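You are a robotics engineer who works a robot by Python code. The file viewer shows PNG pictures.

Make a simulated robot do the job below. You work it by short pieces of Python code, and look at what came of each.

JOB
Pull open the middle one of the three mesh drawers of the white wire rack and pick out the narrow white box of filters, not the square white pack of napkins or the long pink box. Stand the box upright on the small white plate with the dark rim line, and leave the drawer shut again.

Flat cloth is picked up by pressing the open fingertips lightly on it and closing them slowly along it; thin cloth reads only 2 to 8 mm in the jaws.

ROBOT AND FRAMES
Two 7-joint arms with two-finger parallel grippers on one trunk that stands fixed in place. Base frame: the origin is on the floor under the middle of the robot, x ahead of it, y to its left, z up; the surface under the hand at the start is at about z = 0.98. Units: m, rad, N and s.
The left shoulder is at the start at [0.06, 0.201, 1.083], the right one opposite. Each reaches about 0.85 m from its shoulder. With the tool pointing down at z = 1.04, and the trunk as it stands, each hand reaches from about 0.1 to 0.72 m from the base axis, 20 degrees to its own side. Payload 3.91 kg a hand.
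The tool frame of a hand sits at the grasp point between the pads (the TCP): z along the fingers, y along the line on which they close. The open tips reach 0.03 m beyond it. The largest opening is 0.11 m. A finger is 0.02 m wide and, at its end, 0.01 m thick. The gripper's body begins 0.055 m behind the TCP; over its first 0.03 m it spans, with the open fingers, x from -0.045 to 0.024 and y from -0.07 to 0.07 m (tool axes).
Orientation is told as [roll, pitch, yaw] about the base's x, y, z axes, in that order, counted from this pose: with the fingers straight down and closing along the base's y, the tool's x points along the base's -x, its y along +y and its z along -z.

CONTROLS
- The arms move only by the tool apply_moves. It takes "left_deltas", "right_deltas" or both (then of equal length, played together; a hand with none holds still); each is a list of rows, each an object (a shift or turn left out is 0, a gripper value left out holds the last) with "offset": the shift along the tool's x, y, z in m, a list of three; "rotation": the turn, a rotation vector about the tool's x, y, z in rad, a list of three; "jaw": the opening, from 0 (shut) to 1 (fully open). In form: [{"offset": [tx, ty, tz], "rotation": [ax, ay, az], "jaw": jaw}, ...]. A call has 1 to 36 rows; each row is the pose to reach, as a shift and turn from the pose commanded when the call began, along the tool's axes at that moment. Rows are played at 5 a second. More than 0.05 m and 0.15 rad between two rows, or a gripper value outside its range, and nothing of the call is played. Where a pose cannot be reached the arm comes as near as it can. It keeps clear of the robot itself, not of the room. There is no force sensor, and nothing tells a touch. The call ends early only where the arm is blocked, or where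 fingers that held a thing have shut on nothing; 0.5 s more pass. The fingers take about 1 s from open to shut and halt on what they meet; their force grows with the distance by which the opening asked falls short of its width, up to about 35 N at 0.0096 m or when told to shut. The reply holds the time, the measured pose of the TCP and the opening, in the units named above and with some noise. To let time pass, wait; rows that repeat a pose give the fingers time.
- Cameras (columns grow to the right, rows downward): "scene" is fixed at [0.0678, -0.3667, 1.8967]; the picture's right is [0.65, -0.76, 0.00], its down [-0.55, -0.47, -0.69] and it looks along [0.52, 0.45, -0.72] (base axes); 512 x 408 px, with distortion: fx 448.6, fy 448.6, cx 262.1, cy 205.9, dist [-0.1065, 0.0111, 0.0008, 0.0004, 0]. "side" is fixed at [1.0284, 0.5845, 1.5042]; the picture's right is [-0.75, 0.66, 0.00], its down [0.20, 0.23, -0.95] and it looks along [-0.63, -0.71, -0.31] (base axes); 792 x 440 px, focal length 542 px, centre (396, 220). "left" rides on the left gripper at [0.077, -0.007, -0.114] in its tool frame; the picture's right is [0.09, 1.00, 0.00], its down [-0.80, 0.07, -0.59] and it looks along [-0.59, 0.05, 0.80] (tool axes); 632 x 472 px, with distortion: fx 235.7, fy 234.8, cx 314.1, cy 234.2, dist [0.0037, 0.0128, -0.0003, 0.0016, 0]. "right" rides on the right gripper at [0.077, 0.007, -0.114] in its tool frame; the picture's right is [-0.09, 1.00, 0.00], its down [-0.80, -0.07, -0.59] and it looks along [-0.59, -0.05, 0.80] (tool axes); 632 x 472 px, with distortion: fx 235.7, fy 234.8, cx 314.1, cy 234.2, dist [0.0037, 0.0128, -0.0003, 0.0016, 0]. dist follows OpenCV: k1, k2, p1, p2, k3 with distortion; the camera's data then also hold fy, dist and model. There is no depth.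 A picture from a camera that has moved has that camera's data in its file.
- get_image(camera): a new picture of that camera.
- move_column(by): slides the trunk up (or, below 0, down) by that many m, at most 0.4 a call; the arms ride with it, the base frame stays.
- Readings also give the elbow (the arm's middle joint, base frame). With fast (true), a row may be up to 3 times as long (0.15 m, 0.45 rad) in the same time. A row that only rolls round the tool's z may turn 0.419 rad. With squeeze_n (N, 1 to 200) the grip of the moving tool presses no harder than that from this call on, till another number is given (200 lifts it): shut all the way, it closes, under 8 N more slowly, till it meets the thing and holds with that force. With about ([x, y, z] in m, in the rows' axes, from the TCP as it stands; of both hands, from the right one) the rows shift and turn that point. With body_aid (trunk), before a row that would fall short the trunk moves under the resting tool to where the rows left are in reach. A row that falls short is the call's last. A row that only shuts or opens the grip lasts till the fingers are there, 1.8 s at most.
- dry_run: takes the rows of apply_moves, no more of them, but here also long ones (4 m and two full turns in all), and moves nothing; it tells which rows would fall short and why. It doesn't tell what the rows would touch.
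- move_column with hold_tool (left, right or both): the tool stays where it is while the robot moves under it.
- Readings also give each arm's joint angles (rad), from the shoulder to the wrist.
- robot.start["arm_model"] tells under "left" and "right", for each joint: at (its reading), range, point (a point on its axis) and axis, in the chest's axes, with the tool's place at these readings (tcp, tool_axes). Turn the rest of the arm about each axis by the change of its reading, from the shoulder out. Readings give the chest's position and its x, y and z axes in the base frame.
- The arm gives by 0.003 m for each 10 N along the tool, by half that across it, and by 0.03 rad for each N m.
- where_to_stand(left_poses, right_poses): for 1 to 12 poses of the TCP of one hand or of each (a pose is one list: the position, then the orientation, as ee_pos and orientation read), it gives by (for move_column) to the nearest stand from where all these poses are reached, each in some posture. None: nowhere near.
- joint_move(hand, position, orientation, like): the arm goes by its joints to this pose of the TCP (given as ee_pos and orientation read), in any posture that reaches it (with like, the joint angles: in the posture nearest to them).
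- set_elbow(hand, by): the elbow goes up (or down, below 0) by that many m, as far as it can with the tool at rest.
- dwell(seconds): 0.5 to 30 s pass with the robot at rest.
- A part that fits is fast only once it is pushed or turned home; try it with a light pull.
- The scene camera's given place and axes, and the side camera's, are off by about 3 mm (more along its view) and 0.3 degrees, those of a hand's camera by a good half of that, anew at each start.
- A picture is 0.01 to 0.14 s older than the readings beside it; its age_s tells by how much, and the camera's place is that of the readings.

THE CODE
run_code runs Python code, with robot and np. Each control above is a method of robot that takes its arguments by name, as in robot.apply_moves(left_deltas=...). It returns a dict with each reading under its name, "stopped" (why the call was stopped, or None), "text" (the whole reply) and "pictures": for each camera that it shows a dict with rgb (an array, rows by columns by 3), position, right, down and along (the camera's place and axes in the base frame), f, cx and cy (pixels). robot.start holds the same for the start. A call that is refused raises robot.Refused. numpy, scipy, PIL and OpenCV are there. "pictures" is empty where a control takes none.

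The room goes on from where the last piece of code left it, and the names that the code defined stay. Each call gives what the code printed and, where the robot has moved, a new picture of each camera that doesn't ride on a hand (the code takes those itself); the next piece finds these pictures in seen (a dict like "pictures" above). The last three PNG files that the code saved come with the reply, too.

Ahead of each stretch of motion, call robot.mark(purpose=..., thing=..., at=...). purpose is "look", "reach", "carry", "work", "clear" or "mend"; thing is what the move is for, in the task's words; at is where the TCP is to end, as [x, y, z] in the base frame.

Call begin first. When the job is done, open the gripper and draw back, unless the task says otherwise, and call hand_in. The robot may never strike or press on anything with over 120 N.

Request:
begin()

```text
The code runs in /workdir/runs/start0.
t: 0.0
left_ee_pos: [0.3184, 0.2013, 1.3403]
left_orientation: [0.001, 0.001, 0.001]
left_grip_width: 0.1099
left_joint angles: [1.302, -0.326, 1.372, 1.241, -0.033, 1.986, 0.042]
left_elbow: [0.0328, 0.213, 1.4217]
right_ee_pos: [0.4203, -0.2018, 1.214]
right_orientation: [-0.001, 0.002, 0.0]
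right_grip_width: 0.1101
right_joint angles: [-0.229, 0.195, 0.101, 1.424, -0.351, 1.637, 0.326]
right_elbow: [0.1252, -0.2992, 1.4001]
trunk travel left (down, up): [-0.527, 0.063]
chest position: [0.0016, 0.0002, 1.0821]
chest axes: [[1.0, 0.0, -0.0011], [0.0, 1.0, 0.0002], [0.0011, -0.0002, 1.0]]
at 0 s; pictures: scene, side
```

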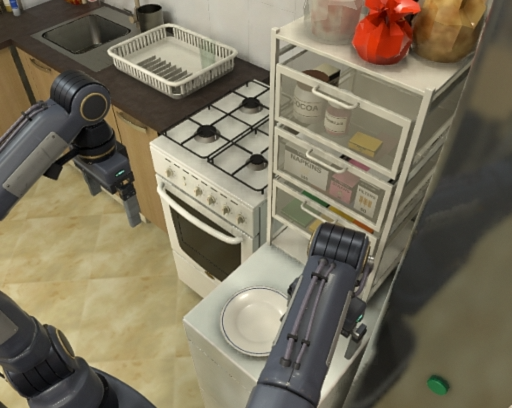

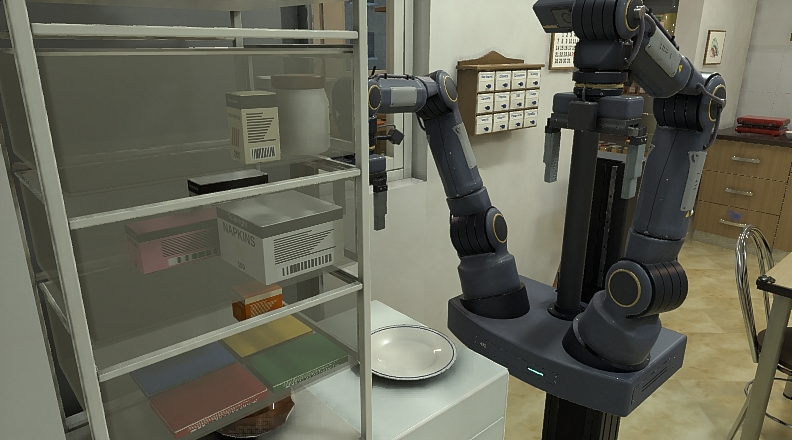

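```python
import cv2, os
from PIL import Image
print(robot.start.keys())
print(robot.start['arm_model'])
P={}
for c in ['scene','side','left','right']:
    r=robot.get_image(camera=c); P[c]=r['pictures'][c]
    print(c,{k:v for k,v in P[c].items() if k!='rgb'})
def sv(name,img,crop=None,s=1):
    if isinstance(img,dict): img=img['rgb']
    im=Image.fromarray(np.asarray(img,dtype=np.uint8))
    if crop: im=im.crop(crop)
    im=im.resize((int(im.width*s),int(im.height*s)),Image.LANCZOS); im.save(name)
sv('a.png',P['scene'],(180,0,512,408),3)
sv('b.png',P['left'],None,2)
sv('c.png',P['right'],None,2)
```

```text
dict_keys(['stopped', 'text', 't', 'left_ee_pos', 'left_orientation', 'left_grip_width', 'left_joint angles', 'left_elbow', 'right_ee_pos', 'right_orientation', 'right_grip_width', 'right_joint angles', 'right_elbow', 'trunk travel left (down, up)', 'chest position', 'chest axes', 'pictures', 'arm_model'])
{'left': {'at': [1.30254, -0.32568, 1.37131, 1.24128, -0.03334, 1.98688, 0.04171], 'range': [[-2.25147, 2.25147], [-1.46608, 2.05949], [-2.56563, 2.56563], [0.03491, 2.6529], [-2.86234, 2.86234], [-2.00713, 2.00713], [-3.00197, 3.00197]], 'point': [[0.0589, 0.1464, -0.1509], [0.0588, 0.2016, 0.0003], [0.05, 0.2052, 0.1012], [0.0297, 0.2135, 0.3368], [0.1209, 0.2097, 0.3773], [0.3147, 0.2017, 0.4632], [0.3148, 0.2017, 0.3932]], 'axis': [[-0.0011, 0.3431, 0.9393], [-0.9641, 0.249, -0.092], [0.0859, -0.0353, -0.9957], [0.0551, 0.998, -0.0306], [-0.9134, 0.038, -0.4052], [0.0416, 0.9991, -0.0001], [-0.0012, 0.0001, 1.0]], 'slides': [False, False, False, False, False, False, False], 'tcp': [0.315, 0.2017, 0.2582], 'tool_axes': [[-1.0, -0.0001, -0.0012], [0.0, 1.0, -0.0001], [0.0012, -0.0001, -1.0]]}, 'right': {'at': [-0.22899, 0.19548, 0.10071, 1.42419, -0.35064, 1.63642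, 0.32568], 'range': [[-2.25147, 2.25147], [-1.46608, 2.05949], [-2.56563, 2.56563], [0.03491, 2.6529], [-2.86234, 2.86234], [-2.00713, 2.00713], [-3.00197, 3.00197]], 'point': [[0.0589, -0.146, -0.1509], [0.0588, -0.2012, 0.0003], [0.0778, -0.2311, 0.0953], [0.1223, -0.3008, 0.317], [0.2167, -0.269, 0.3236], [0.4173, -0.2012, 0.3378], [0.4173, -0.2012, 0.2678]], 'axis': [[0.0011, 0.3427, -0.9394], [-0.2274, 0.9149, 0.3335], [0.1881, -0.2948, 0.9369], [-0.3223, 0.8825, 0.3424], [0.9453, 0.3194, 0.0666], [-0.3201, 0.9474, -0.0003], [0.0011, 0.0, -1.0]], 'slides': [False, False, False, False, False, False, False], 'tcp': [0.4175, -0.2012, 0.1328], 'tool_axes': [[-1.0, 0.0, -0.0011], [0.0, 1.0, 0.0], [0.0011, 0.0, -1.0]]}}
scene {'position': array([ 0.0678, -0.3667,  1.8967]), 'right': array([ 0.6502, -0.7598,  0.    ]), 'down': array([-0.5493, -0.4701, -0.6909]), 'along': array([ 0.5249,  0.4492, -0.723 ]), 'f': 448.6, 'cx': 262.1, 'cy': 205.9, 'fy': 448.6, 'dist': array([-0.1065,  0.0111,  0.0008,  0.0004,  0.    ]), 'model': 'radial', 'age_s': 0.058}
side {'position': array([1.0284, 0.5845, 1.5042]), 'right': array([-0.7471,  0.6647,  0.    ]), 'down': array([ 0.2041,  0.2293, -0.9517]), 'along': array([-0.6327, -0.711 , -0.307 ]), 'f': 541.9, 'cx': 396.0, 'cy': 220.0, 'age_s': 0.057}
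left {'position': array([0.2413, 0.1942, 1.4557]), 'right': array([-0.0883,  0.9961,  0.0022]), 'down': array([0.8016, 0.0698, 0.5936]), 'along': array([ 0.5912,  0.0542, -0.8047]), 'f': 235.7, 'cx': 314.1, 'cy': 234.2, 'fy': 234.8, 'dist': array([ 0.0037,  0.0128, -0.0003,  0.0016,  0.    ]), 'model': 'radial', 'age_s': 0.032}
right {'position': array([ 0.3418, -0.1935,  1.3267]), 'right': array([ 8.700e-02,  9.962e-01, -5.000e-04]), 'down': array([ 0.8016, -0.0697,  0.5938]), 'along': array([ 0.5915, -0.0521, -0.8046]), 'f': 235.7, 'cx': 314.1, 'cy': 234.2, 'fy': 234.8, 'dist': array([ 0.0037,  0.0128, -0.0003,  0.0016,  0.    ]), 'model': 'radial', 'age_s': 0.028}
at 0 s; pictures: a.png, b.png, c.png
```

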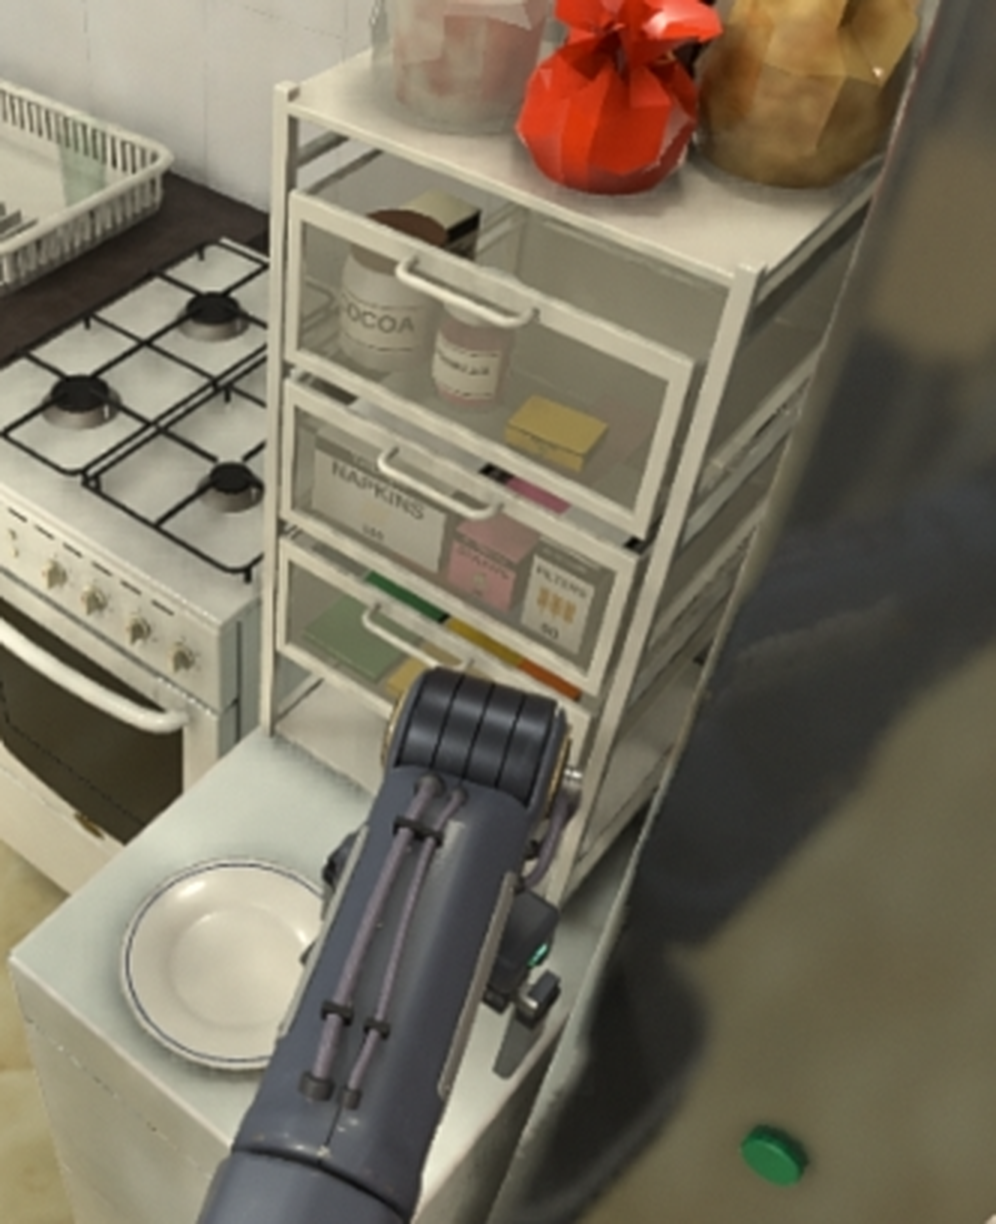

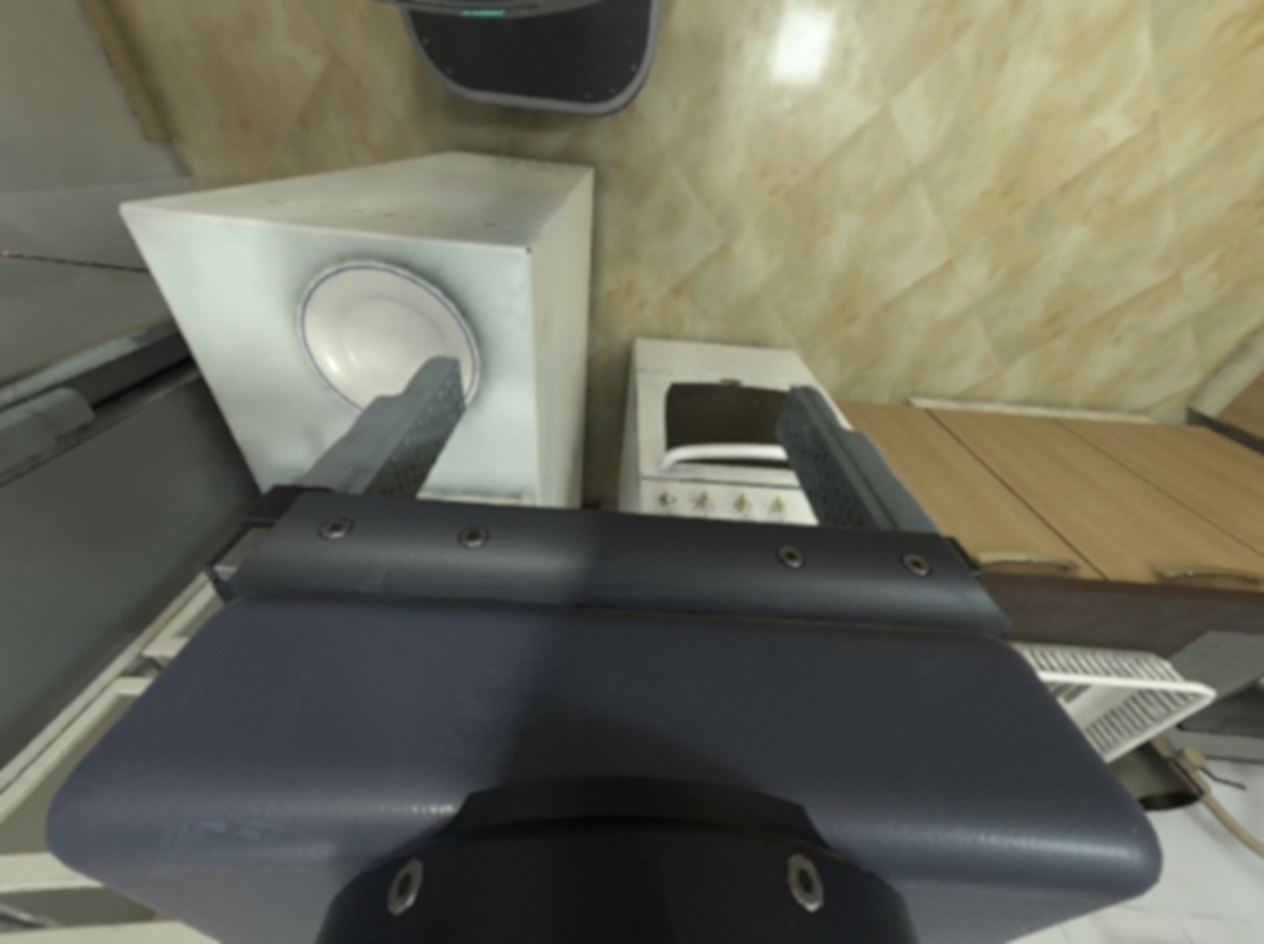

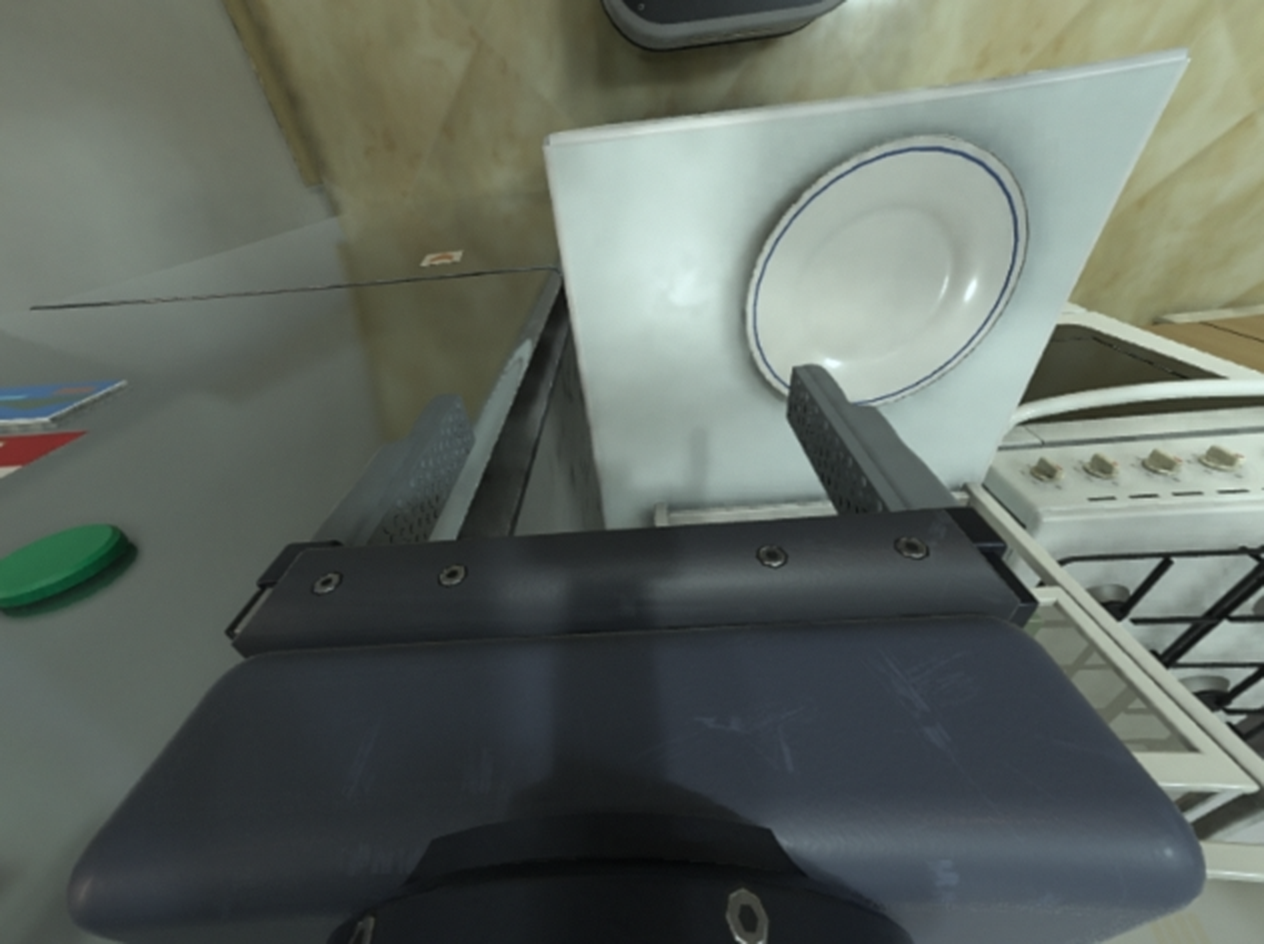

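```python
def avg(c,n=8):
    ps=[robot.get_image(camera=c)['pictures'][c] for i in range(n)]
    p=dict(ps[0]); p['rgb']=np.mean([q['rgb'].astype(float) for q in ps],0).clip(0,255).astype(np.uint8)
    for k in ['position','right','down','along']: p[k]=np.mean([q[k] for q in ps],0)
    return p
for c in P: P[c]=avg(c)
def Kof(p): return np.array([[p['f'],0,p['cx']],[0,p.get('fy',p['f']),p['cy']],[0,0,1.]])
def Rof(p): return np.array([p['right'],p['down'],p['along']])
def ray(p,uv):
    d=np.array(p.get('dist',np.zeros(5)),float)
    q=cv2.undistortPoints(np.array([[uv]],float),Kof(p),d)[0,0]
    v=Rof(p).T@np.array([q[0],q[1],1]); return np.array(p['position']),v/np.linalg.norm(v)
def proj(p,X):
    X=np.atleast_2d(np.array(X,float)); Y=(X-p['position'])@Rof(p).T
    return cv2.projectPoints(Y,np.zeros(3),np.zeros(3),Kof(p),np.array(p.get('dist',np.zeros(5)),float))[0][:,0]
def onp(p,uv,ax,val):
    o,v=ray(p,uv); return o+v*(val-o[ax])/v[ax]
def tri(*obs):
    A=np.zeros((3,3));b=np.zeros(3);rs=[]
    for p,uv in obs:
        o,v=ray(p,uv);M=np.eye(3)-np.outer(v,v);A+=M;b+=M@o;rs.append((o,M))
    X=np.linalg.solve(A,b); return X.round(4),[round(float(np.linalg.norm(M@(X-o))),4) for o,M in rs]
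from PIL import ImageDraw
def grid(name,p,crop,s,step=10,pts=None,lines=None):
    im=Image.fromarray(p['rgb']).crop(crop); im=im.resize((int(im.width*s),int(im.height*s)),Image.BICUBIC)
    d=ImageDraw.Draw(im)
    f=lambda u,v:((u-crop[0]+.5)*s,(v-crop[1]+.5)*s)
    for u in range((crop[0]//step+1)*step,crop[2],step):
        x=f(u,0)[0]; d.line([x,0,x,8],fill='red'); d.text((x-8,9),str(u),fill='red')
        for v in range((crop[1]//step+1)*step,crop[3],step):
            y=f(0,v)[1]; d.ellipse([x-1,y-1,x+1,y+1],fill='red')
    for v in range((crop[1]//step+1)*step,crop[3],step):
        y=f(0,v)[1]; d.line([0,y,8,y],fill='red'); d.text((9,y-5),str(v),fill='red')
    if pts is not None:
        for u,v in proj(p,pts):
            x,y=f(u,v); d.ellipse([x-3,y-3,x+3,y+3],outline='blue')
    if lines is not None:
        for L in lines:
            L=np.array(L,float); LL=np.concatenate([np.linspace(L[i],L[i+1],8) for i in range(len(L)-1)])
            d.line([f(u,v) for u,v in proj(p,LL)],fill=(0,255,255))
    im.save(name)
grid('a.png',P['scene'],(255,110,415,270),8)
grid('b.png',P['side'],(180,150,460,400),5)
grid('c.png',P['side'],(0,0,450,440),2.8,20)
print(robot.get_image(camera='scene')['t'])
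```

```text
Traceback (most recent call last):
  File "code2", line 46, in <module>
    print(robot.get_image(camera='scene')['t'])
          ~~~~~~~~~~~~~~~~~~~~~~~~~~~~~~~^^^^^
KeyError: 't'
at 0 s; pictures: a.png, b.png, c.png
```

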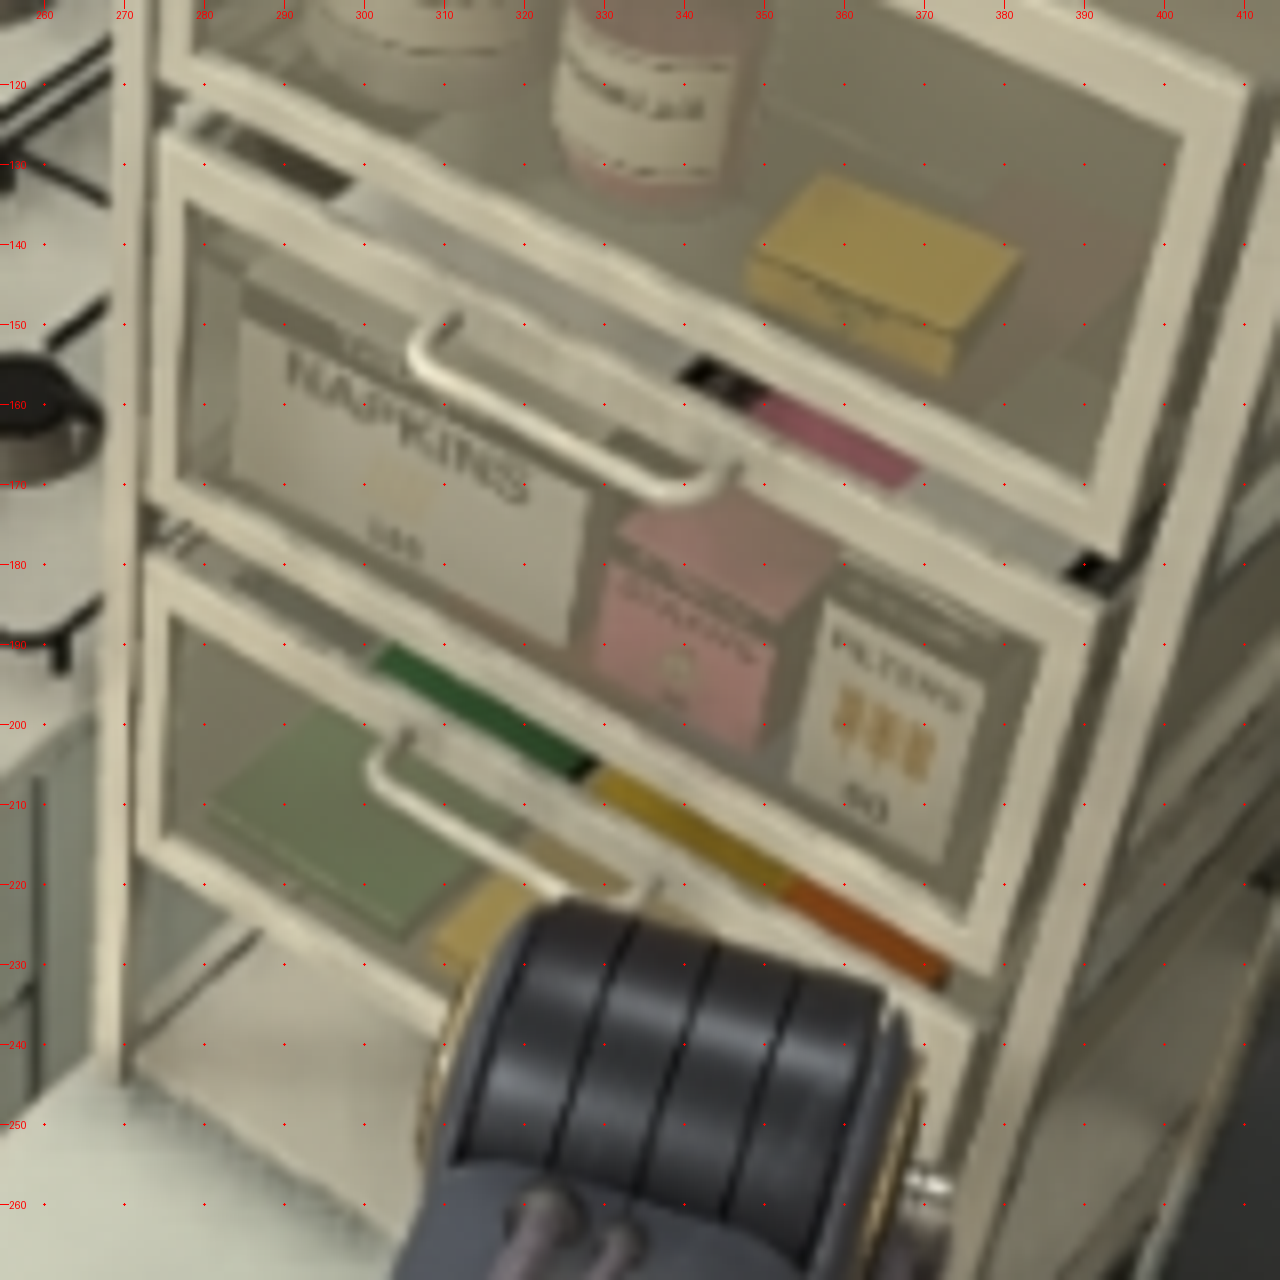

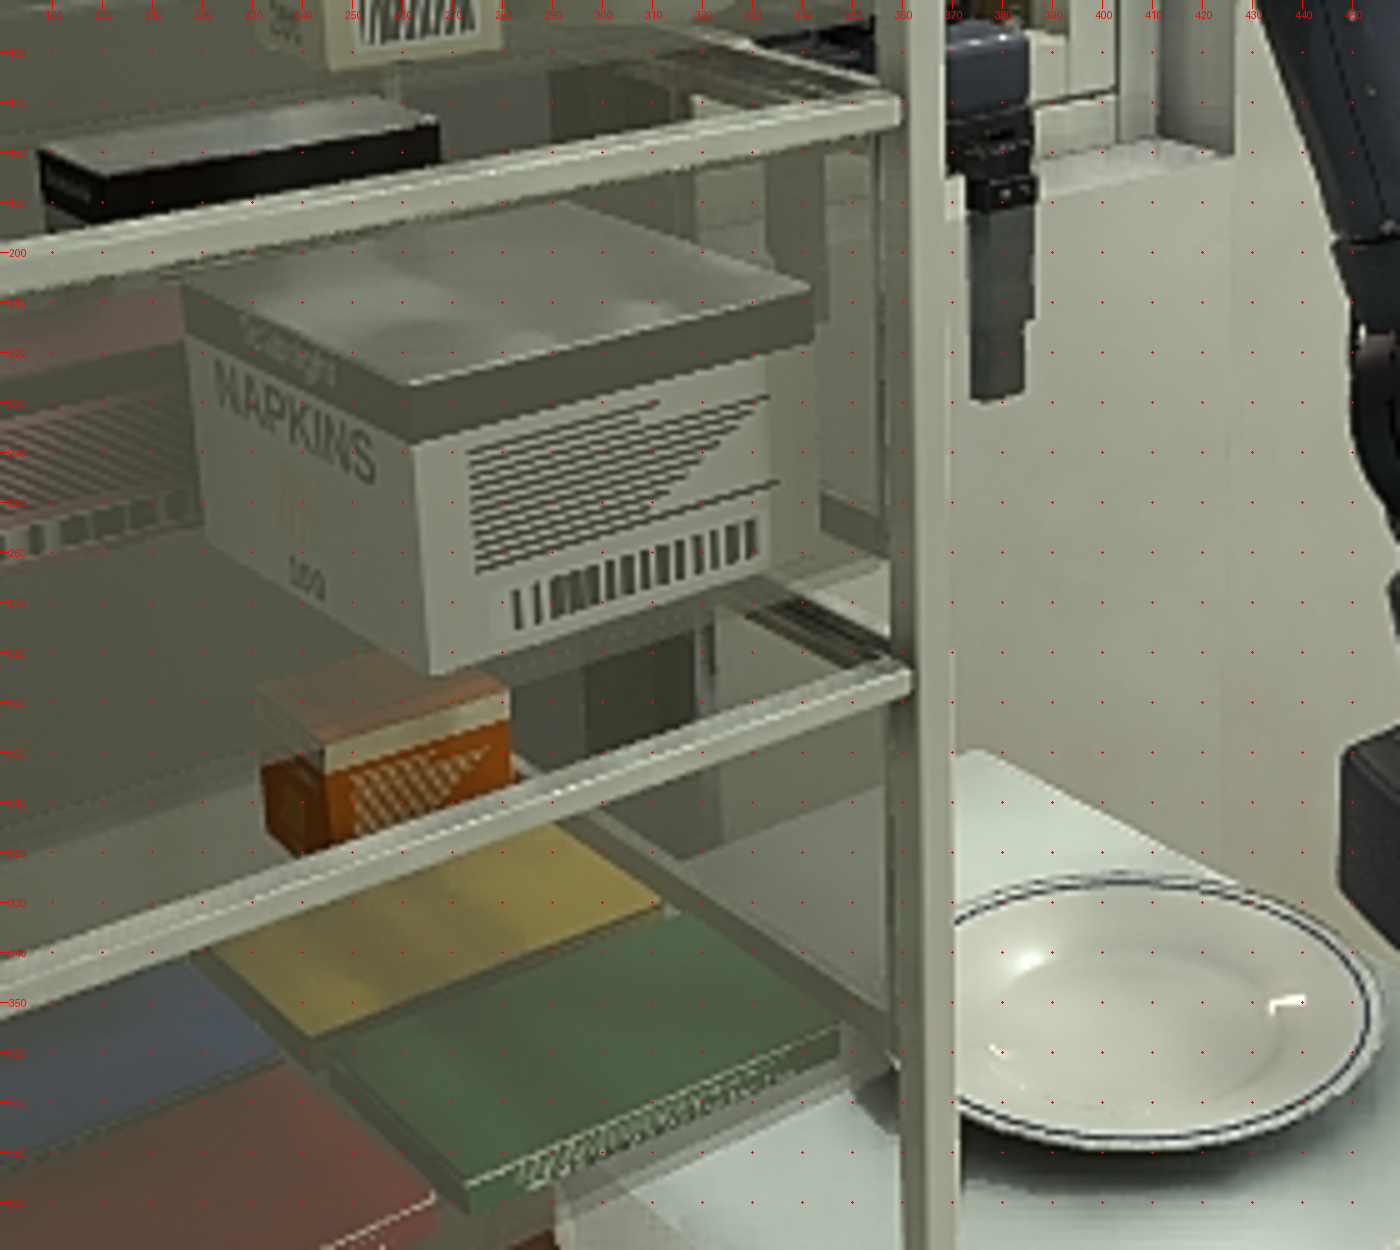

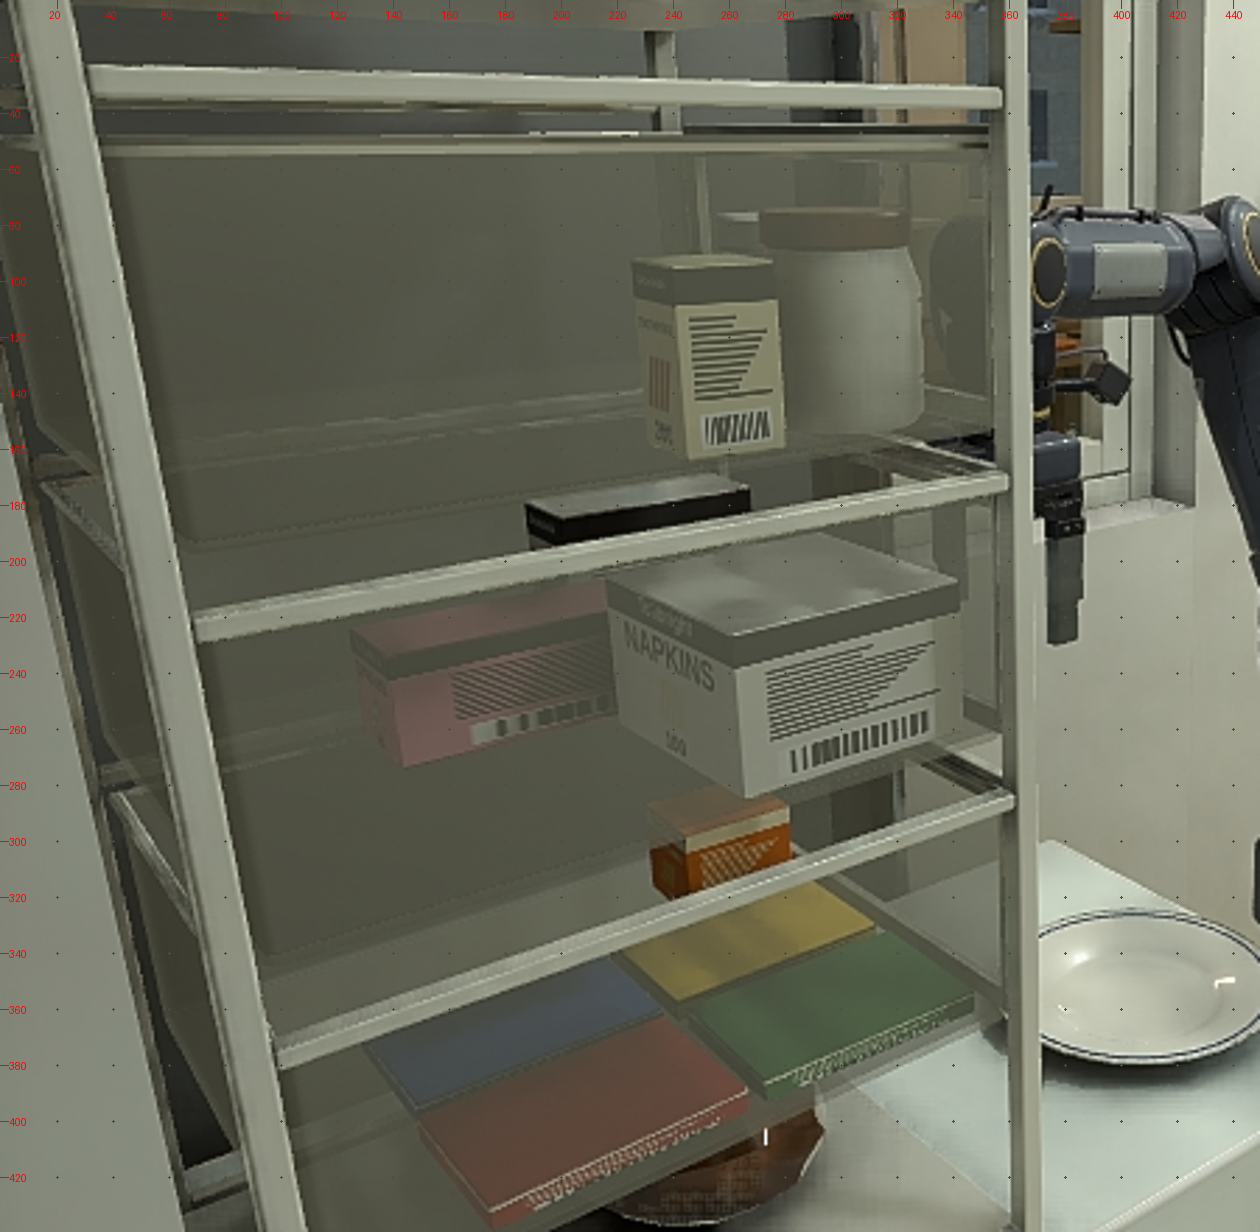

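```python
S,D,L,Rr=P['scene'],P['side'],P['left'],P['right']
print('table near-left',tri((S,(183.3,319.3)),(L,(264.5,124.5)),(Rr,(594,28)),(D,(508,370))))
print('table near-right',tri((L,(60.5,103.5)),(Rr,(272.5,71.5)),(D,(374.5,299.5))))
print('left post foot',tri((S,(268.5,245.5)),(Rr,(484,244))), onp(S,(268.5,245.5),2,.98),onp(Rr,(484,244),2,.98))
print('right post foot',onp(Rr,(330,254),2,.98))
print('napkins top front left',tri((S,(284.8,145.5)),(D,(341.5,206.5))))
print('napkins bottom front left',tri((S,(283,168.8)),(D,(344,259))))
print('napkins top front right',tri((S,(329,166.5)),(D,(293,189.5))))
print('green front left',tri((S,(280,210)),(D,(347.5,354))))
grid('a.png',Rr,(250,0,632,290),3.5,20)
grid('b.png',Rr,(460,220,632,472),5,10)
grid('c.png',L,(0,220,160,472),5,10)
```

```text
table near-left (array([0.3468, 0.1102, 0.9729]), [0.0023, 0.0003, 0.0021, 0.0013])
table near-right (array([ 0.349 , -0.2465,  0.9745]), [0.0017, 0.0009, 0.0024])
left post foot (array([0.6299, 0.0875, 0.9952]), [0.0041, 0.0041]) [0.63564426 0.09728279 0.98      ] [0.64705922 0.09839432 0.98      ]
right post foot [ 0.64732366 -0.18927611  0.98      ]
napkins top front left (array([0.654 , 0.069 , 1.3161]), [0.0035, 0.0035])
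napkins bottom front left (array([0.6554, 0.0723, 1.2488]), [0.0033, 0.0033])
napkins top front right (array([ 0.658 , -0.0376,  1.3171]), [0.0028, 0.0028])
green front left (array([0.6563, 0.0755, 1.1149]), [0.0039, 0.0039])
at 0 s; pictures: a.png, b.png, c.png
```

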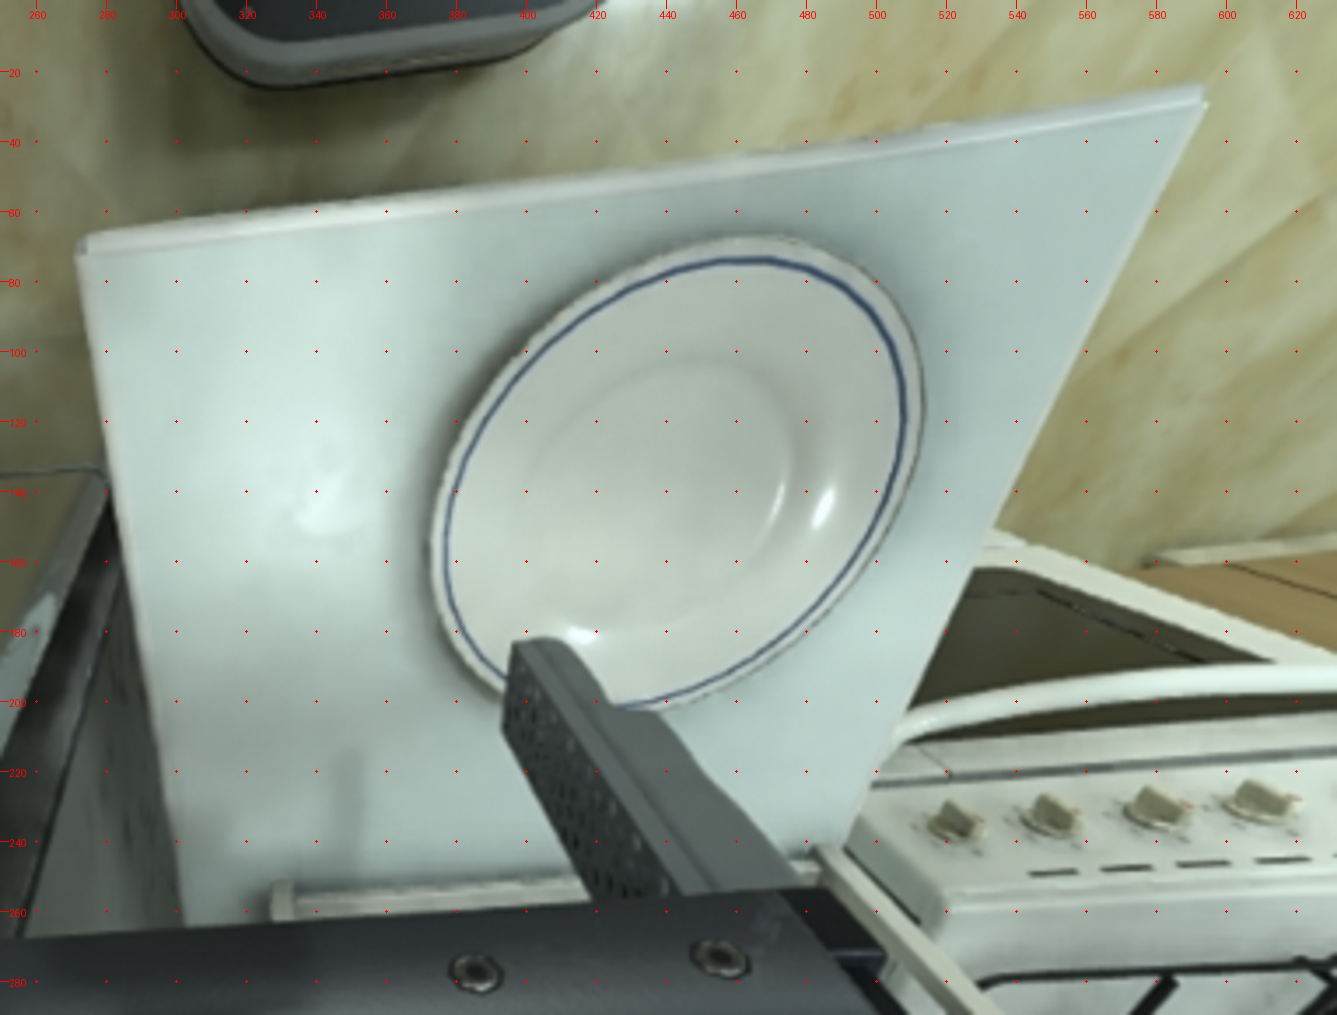

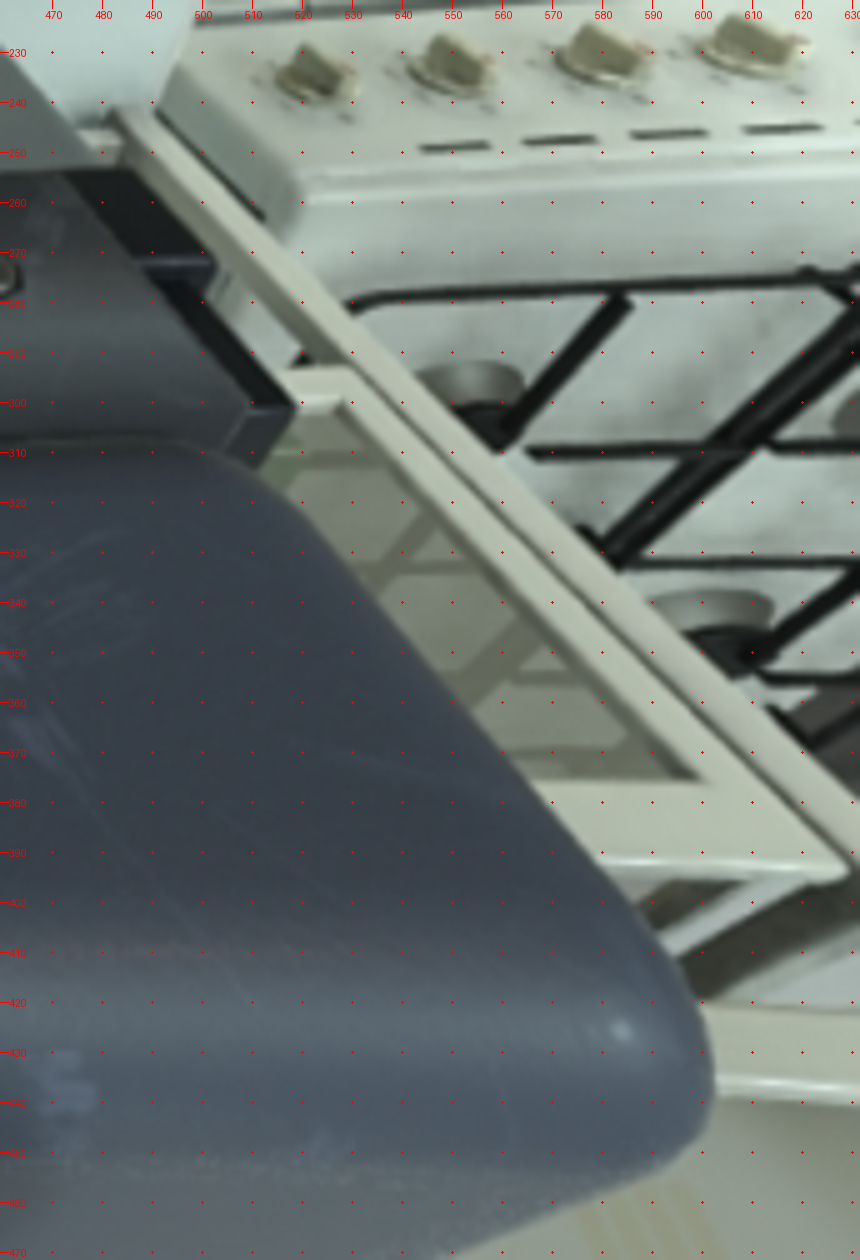

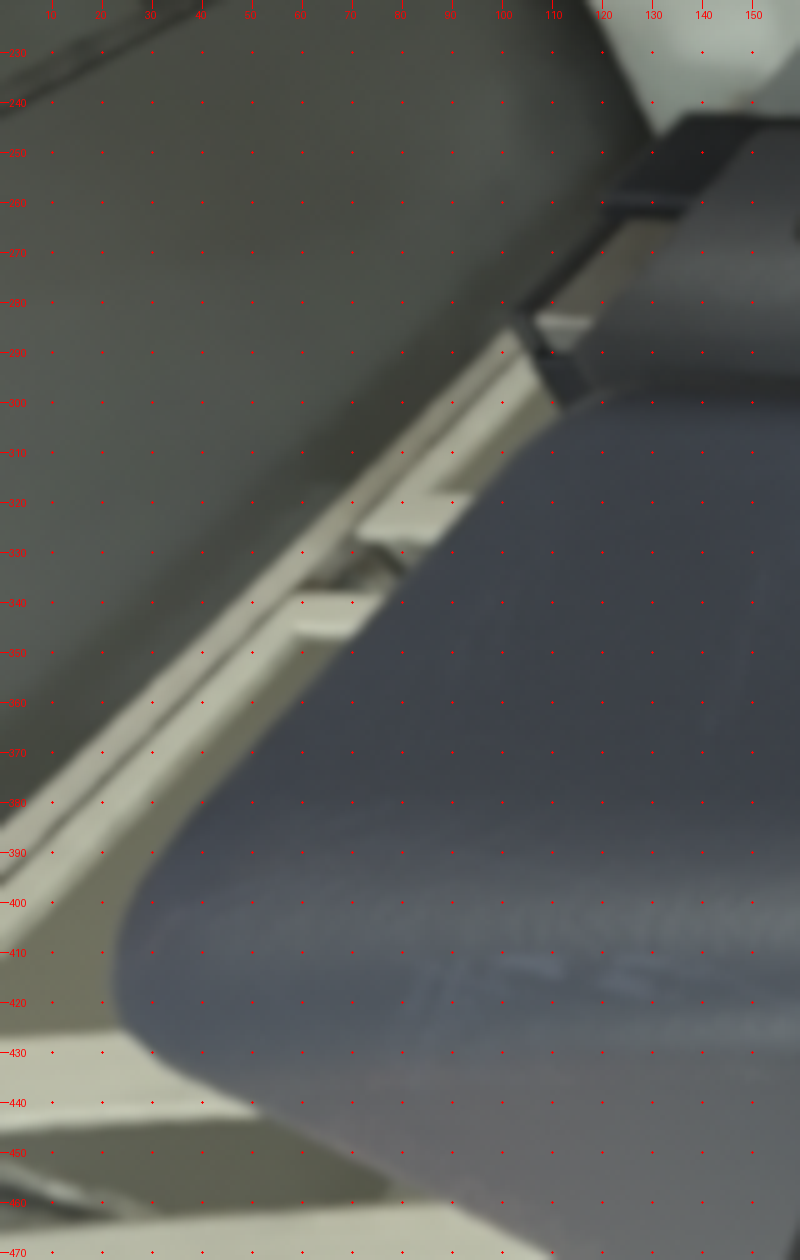

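```python
print('d1 BL',tri((S,(271.5,216)),(Rr,(528.5,292.7))))
print('d1 TL',tri((S,(272.7,179.5)),(Rr,(629.5,393))))
print('d1 TL inner',tri((S,(275.6,186.3)),(Rr,(600.5,376))))
print('d2 TR',tri((S,(391.7,186.3)),(L,(70.5,326))))
print('d3 BR',tri((S,(394.5,179.7)),(L,(58,338))))
grid('a.png',S,(175,270,305,370),9,10)
grid('b.png',L,(50,70,310,260),5,10)
grid('c.png',D,(360,290,520,400),8,10)
```

```text
d1 BL (array([0.6351, 0.087 , 1.1023]), [0.0016, 0.0016])
d1 TL (array([0.633 , 0.0854, 1.2239]), [0.0008, 0.0008])
d1 TL inner (array([0.6322, 0.0753, 1.2101]), [0.0013, 0.0013])
d2 TR (array([ 0.6669, -0.1648,  1.265 ]), [0.0523, 0.0523])
d3 BR (array([ 0.6676, -0.1675,  1.2841]), [0.0515, 0.0515])
at 0 s; pictures: a.png, b.png, c.png
```

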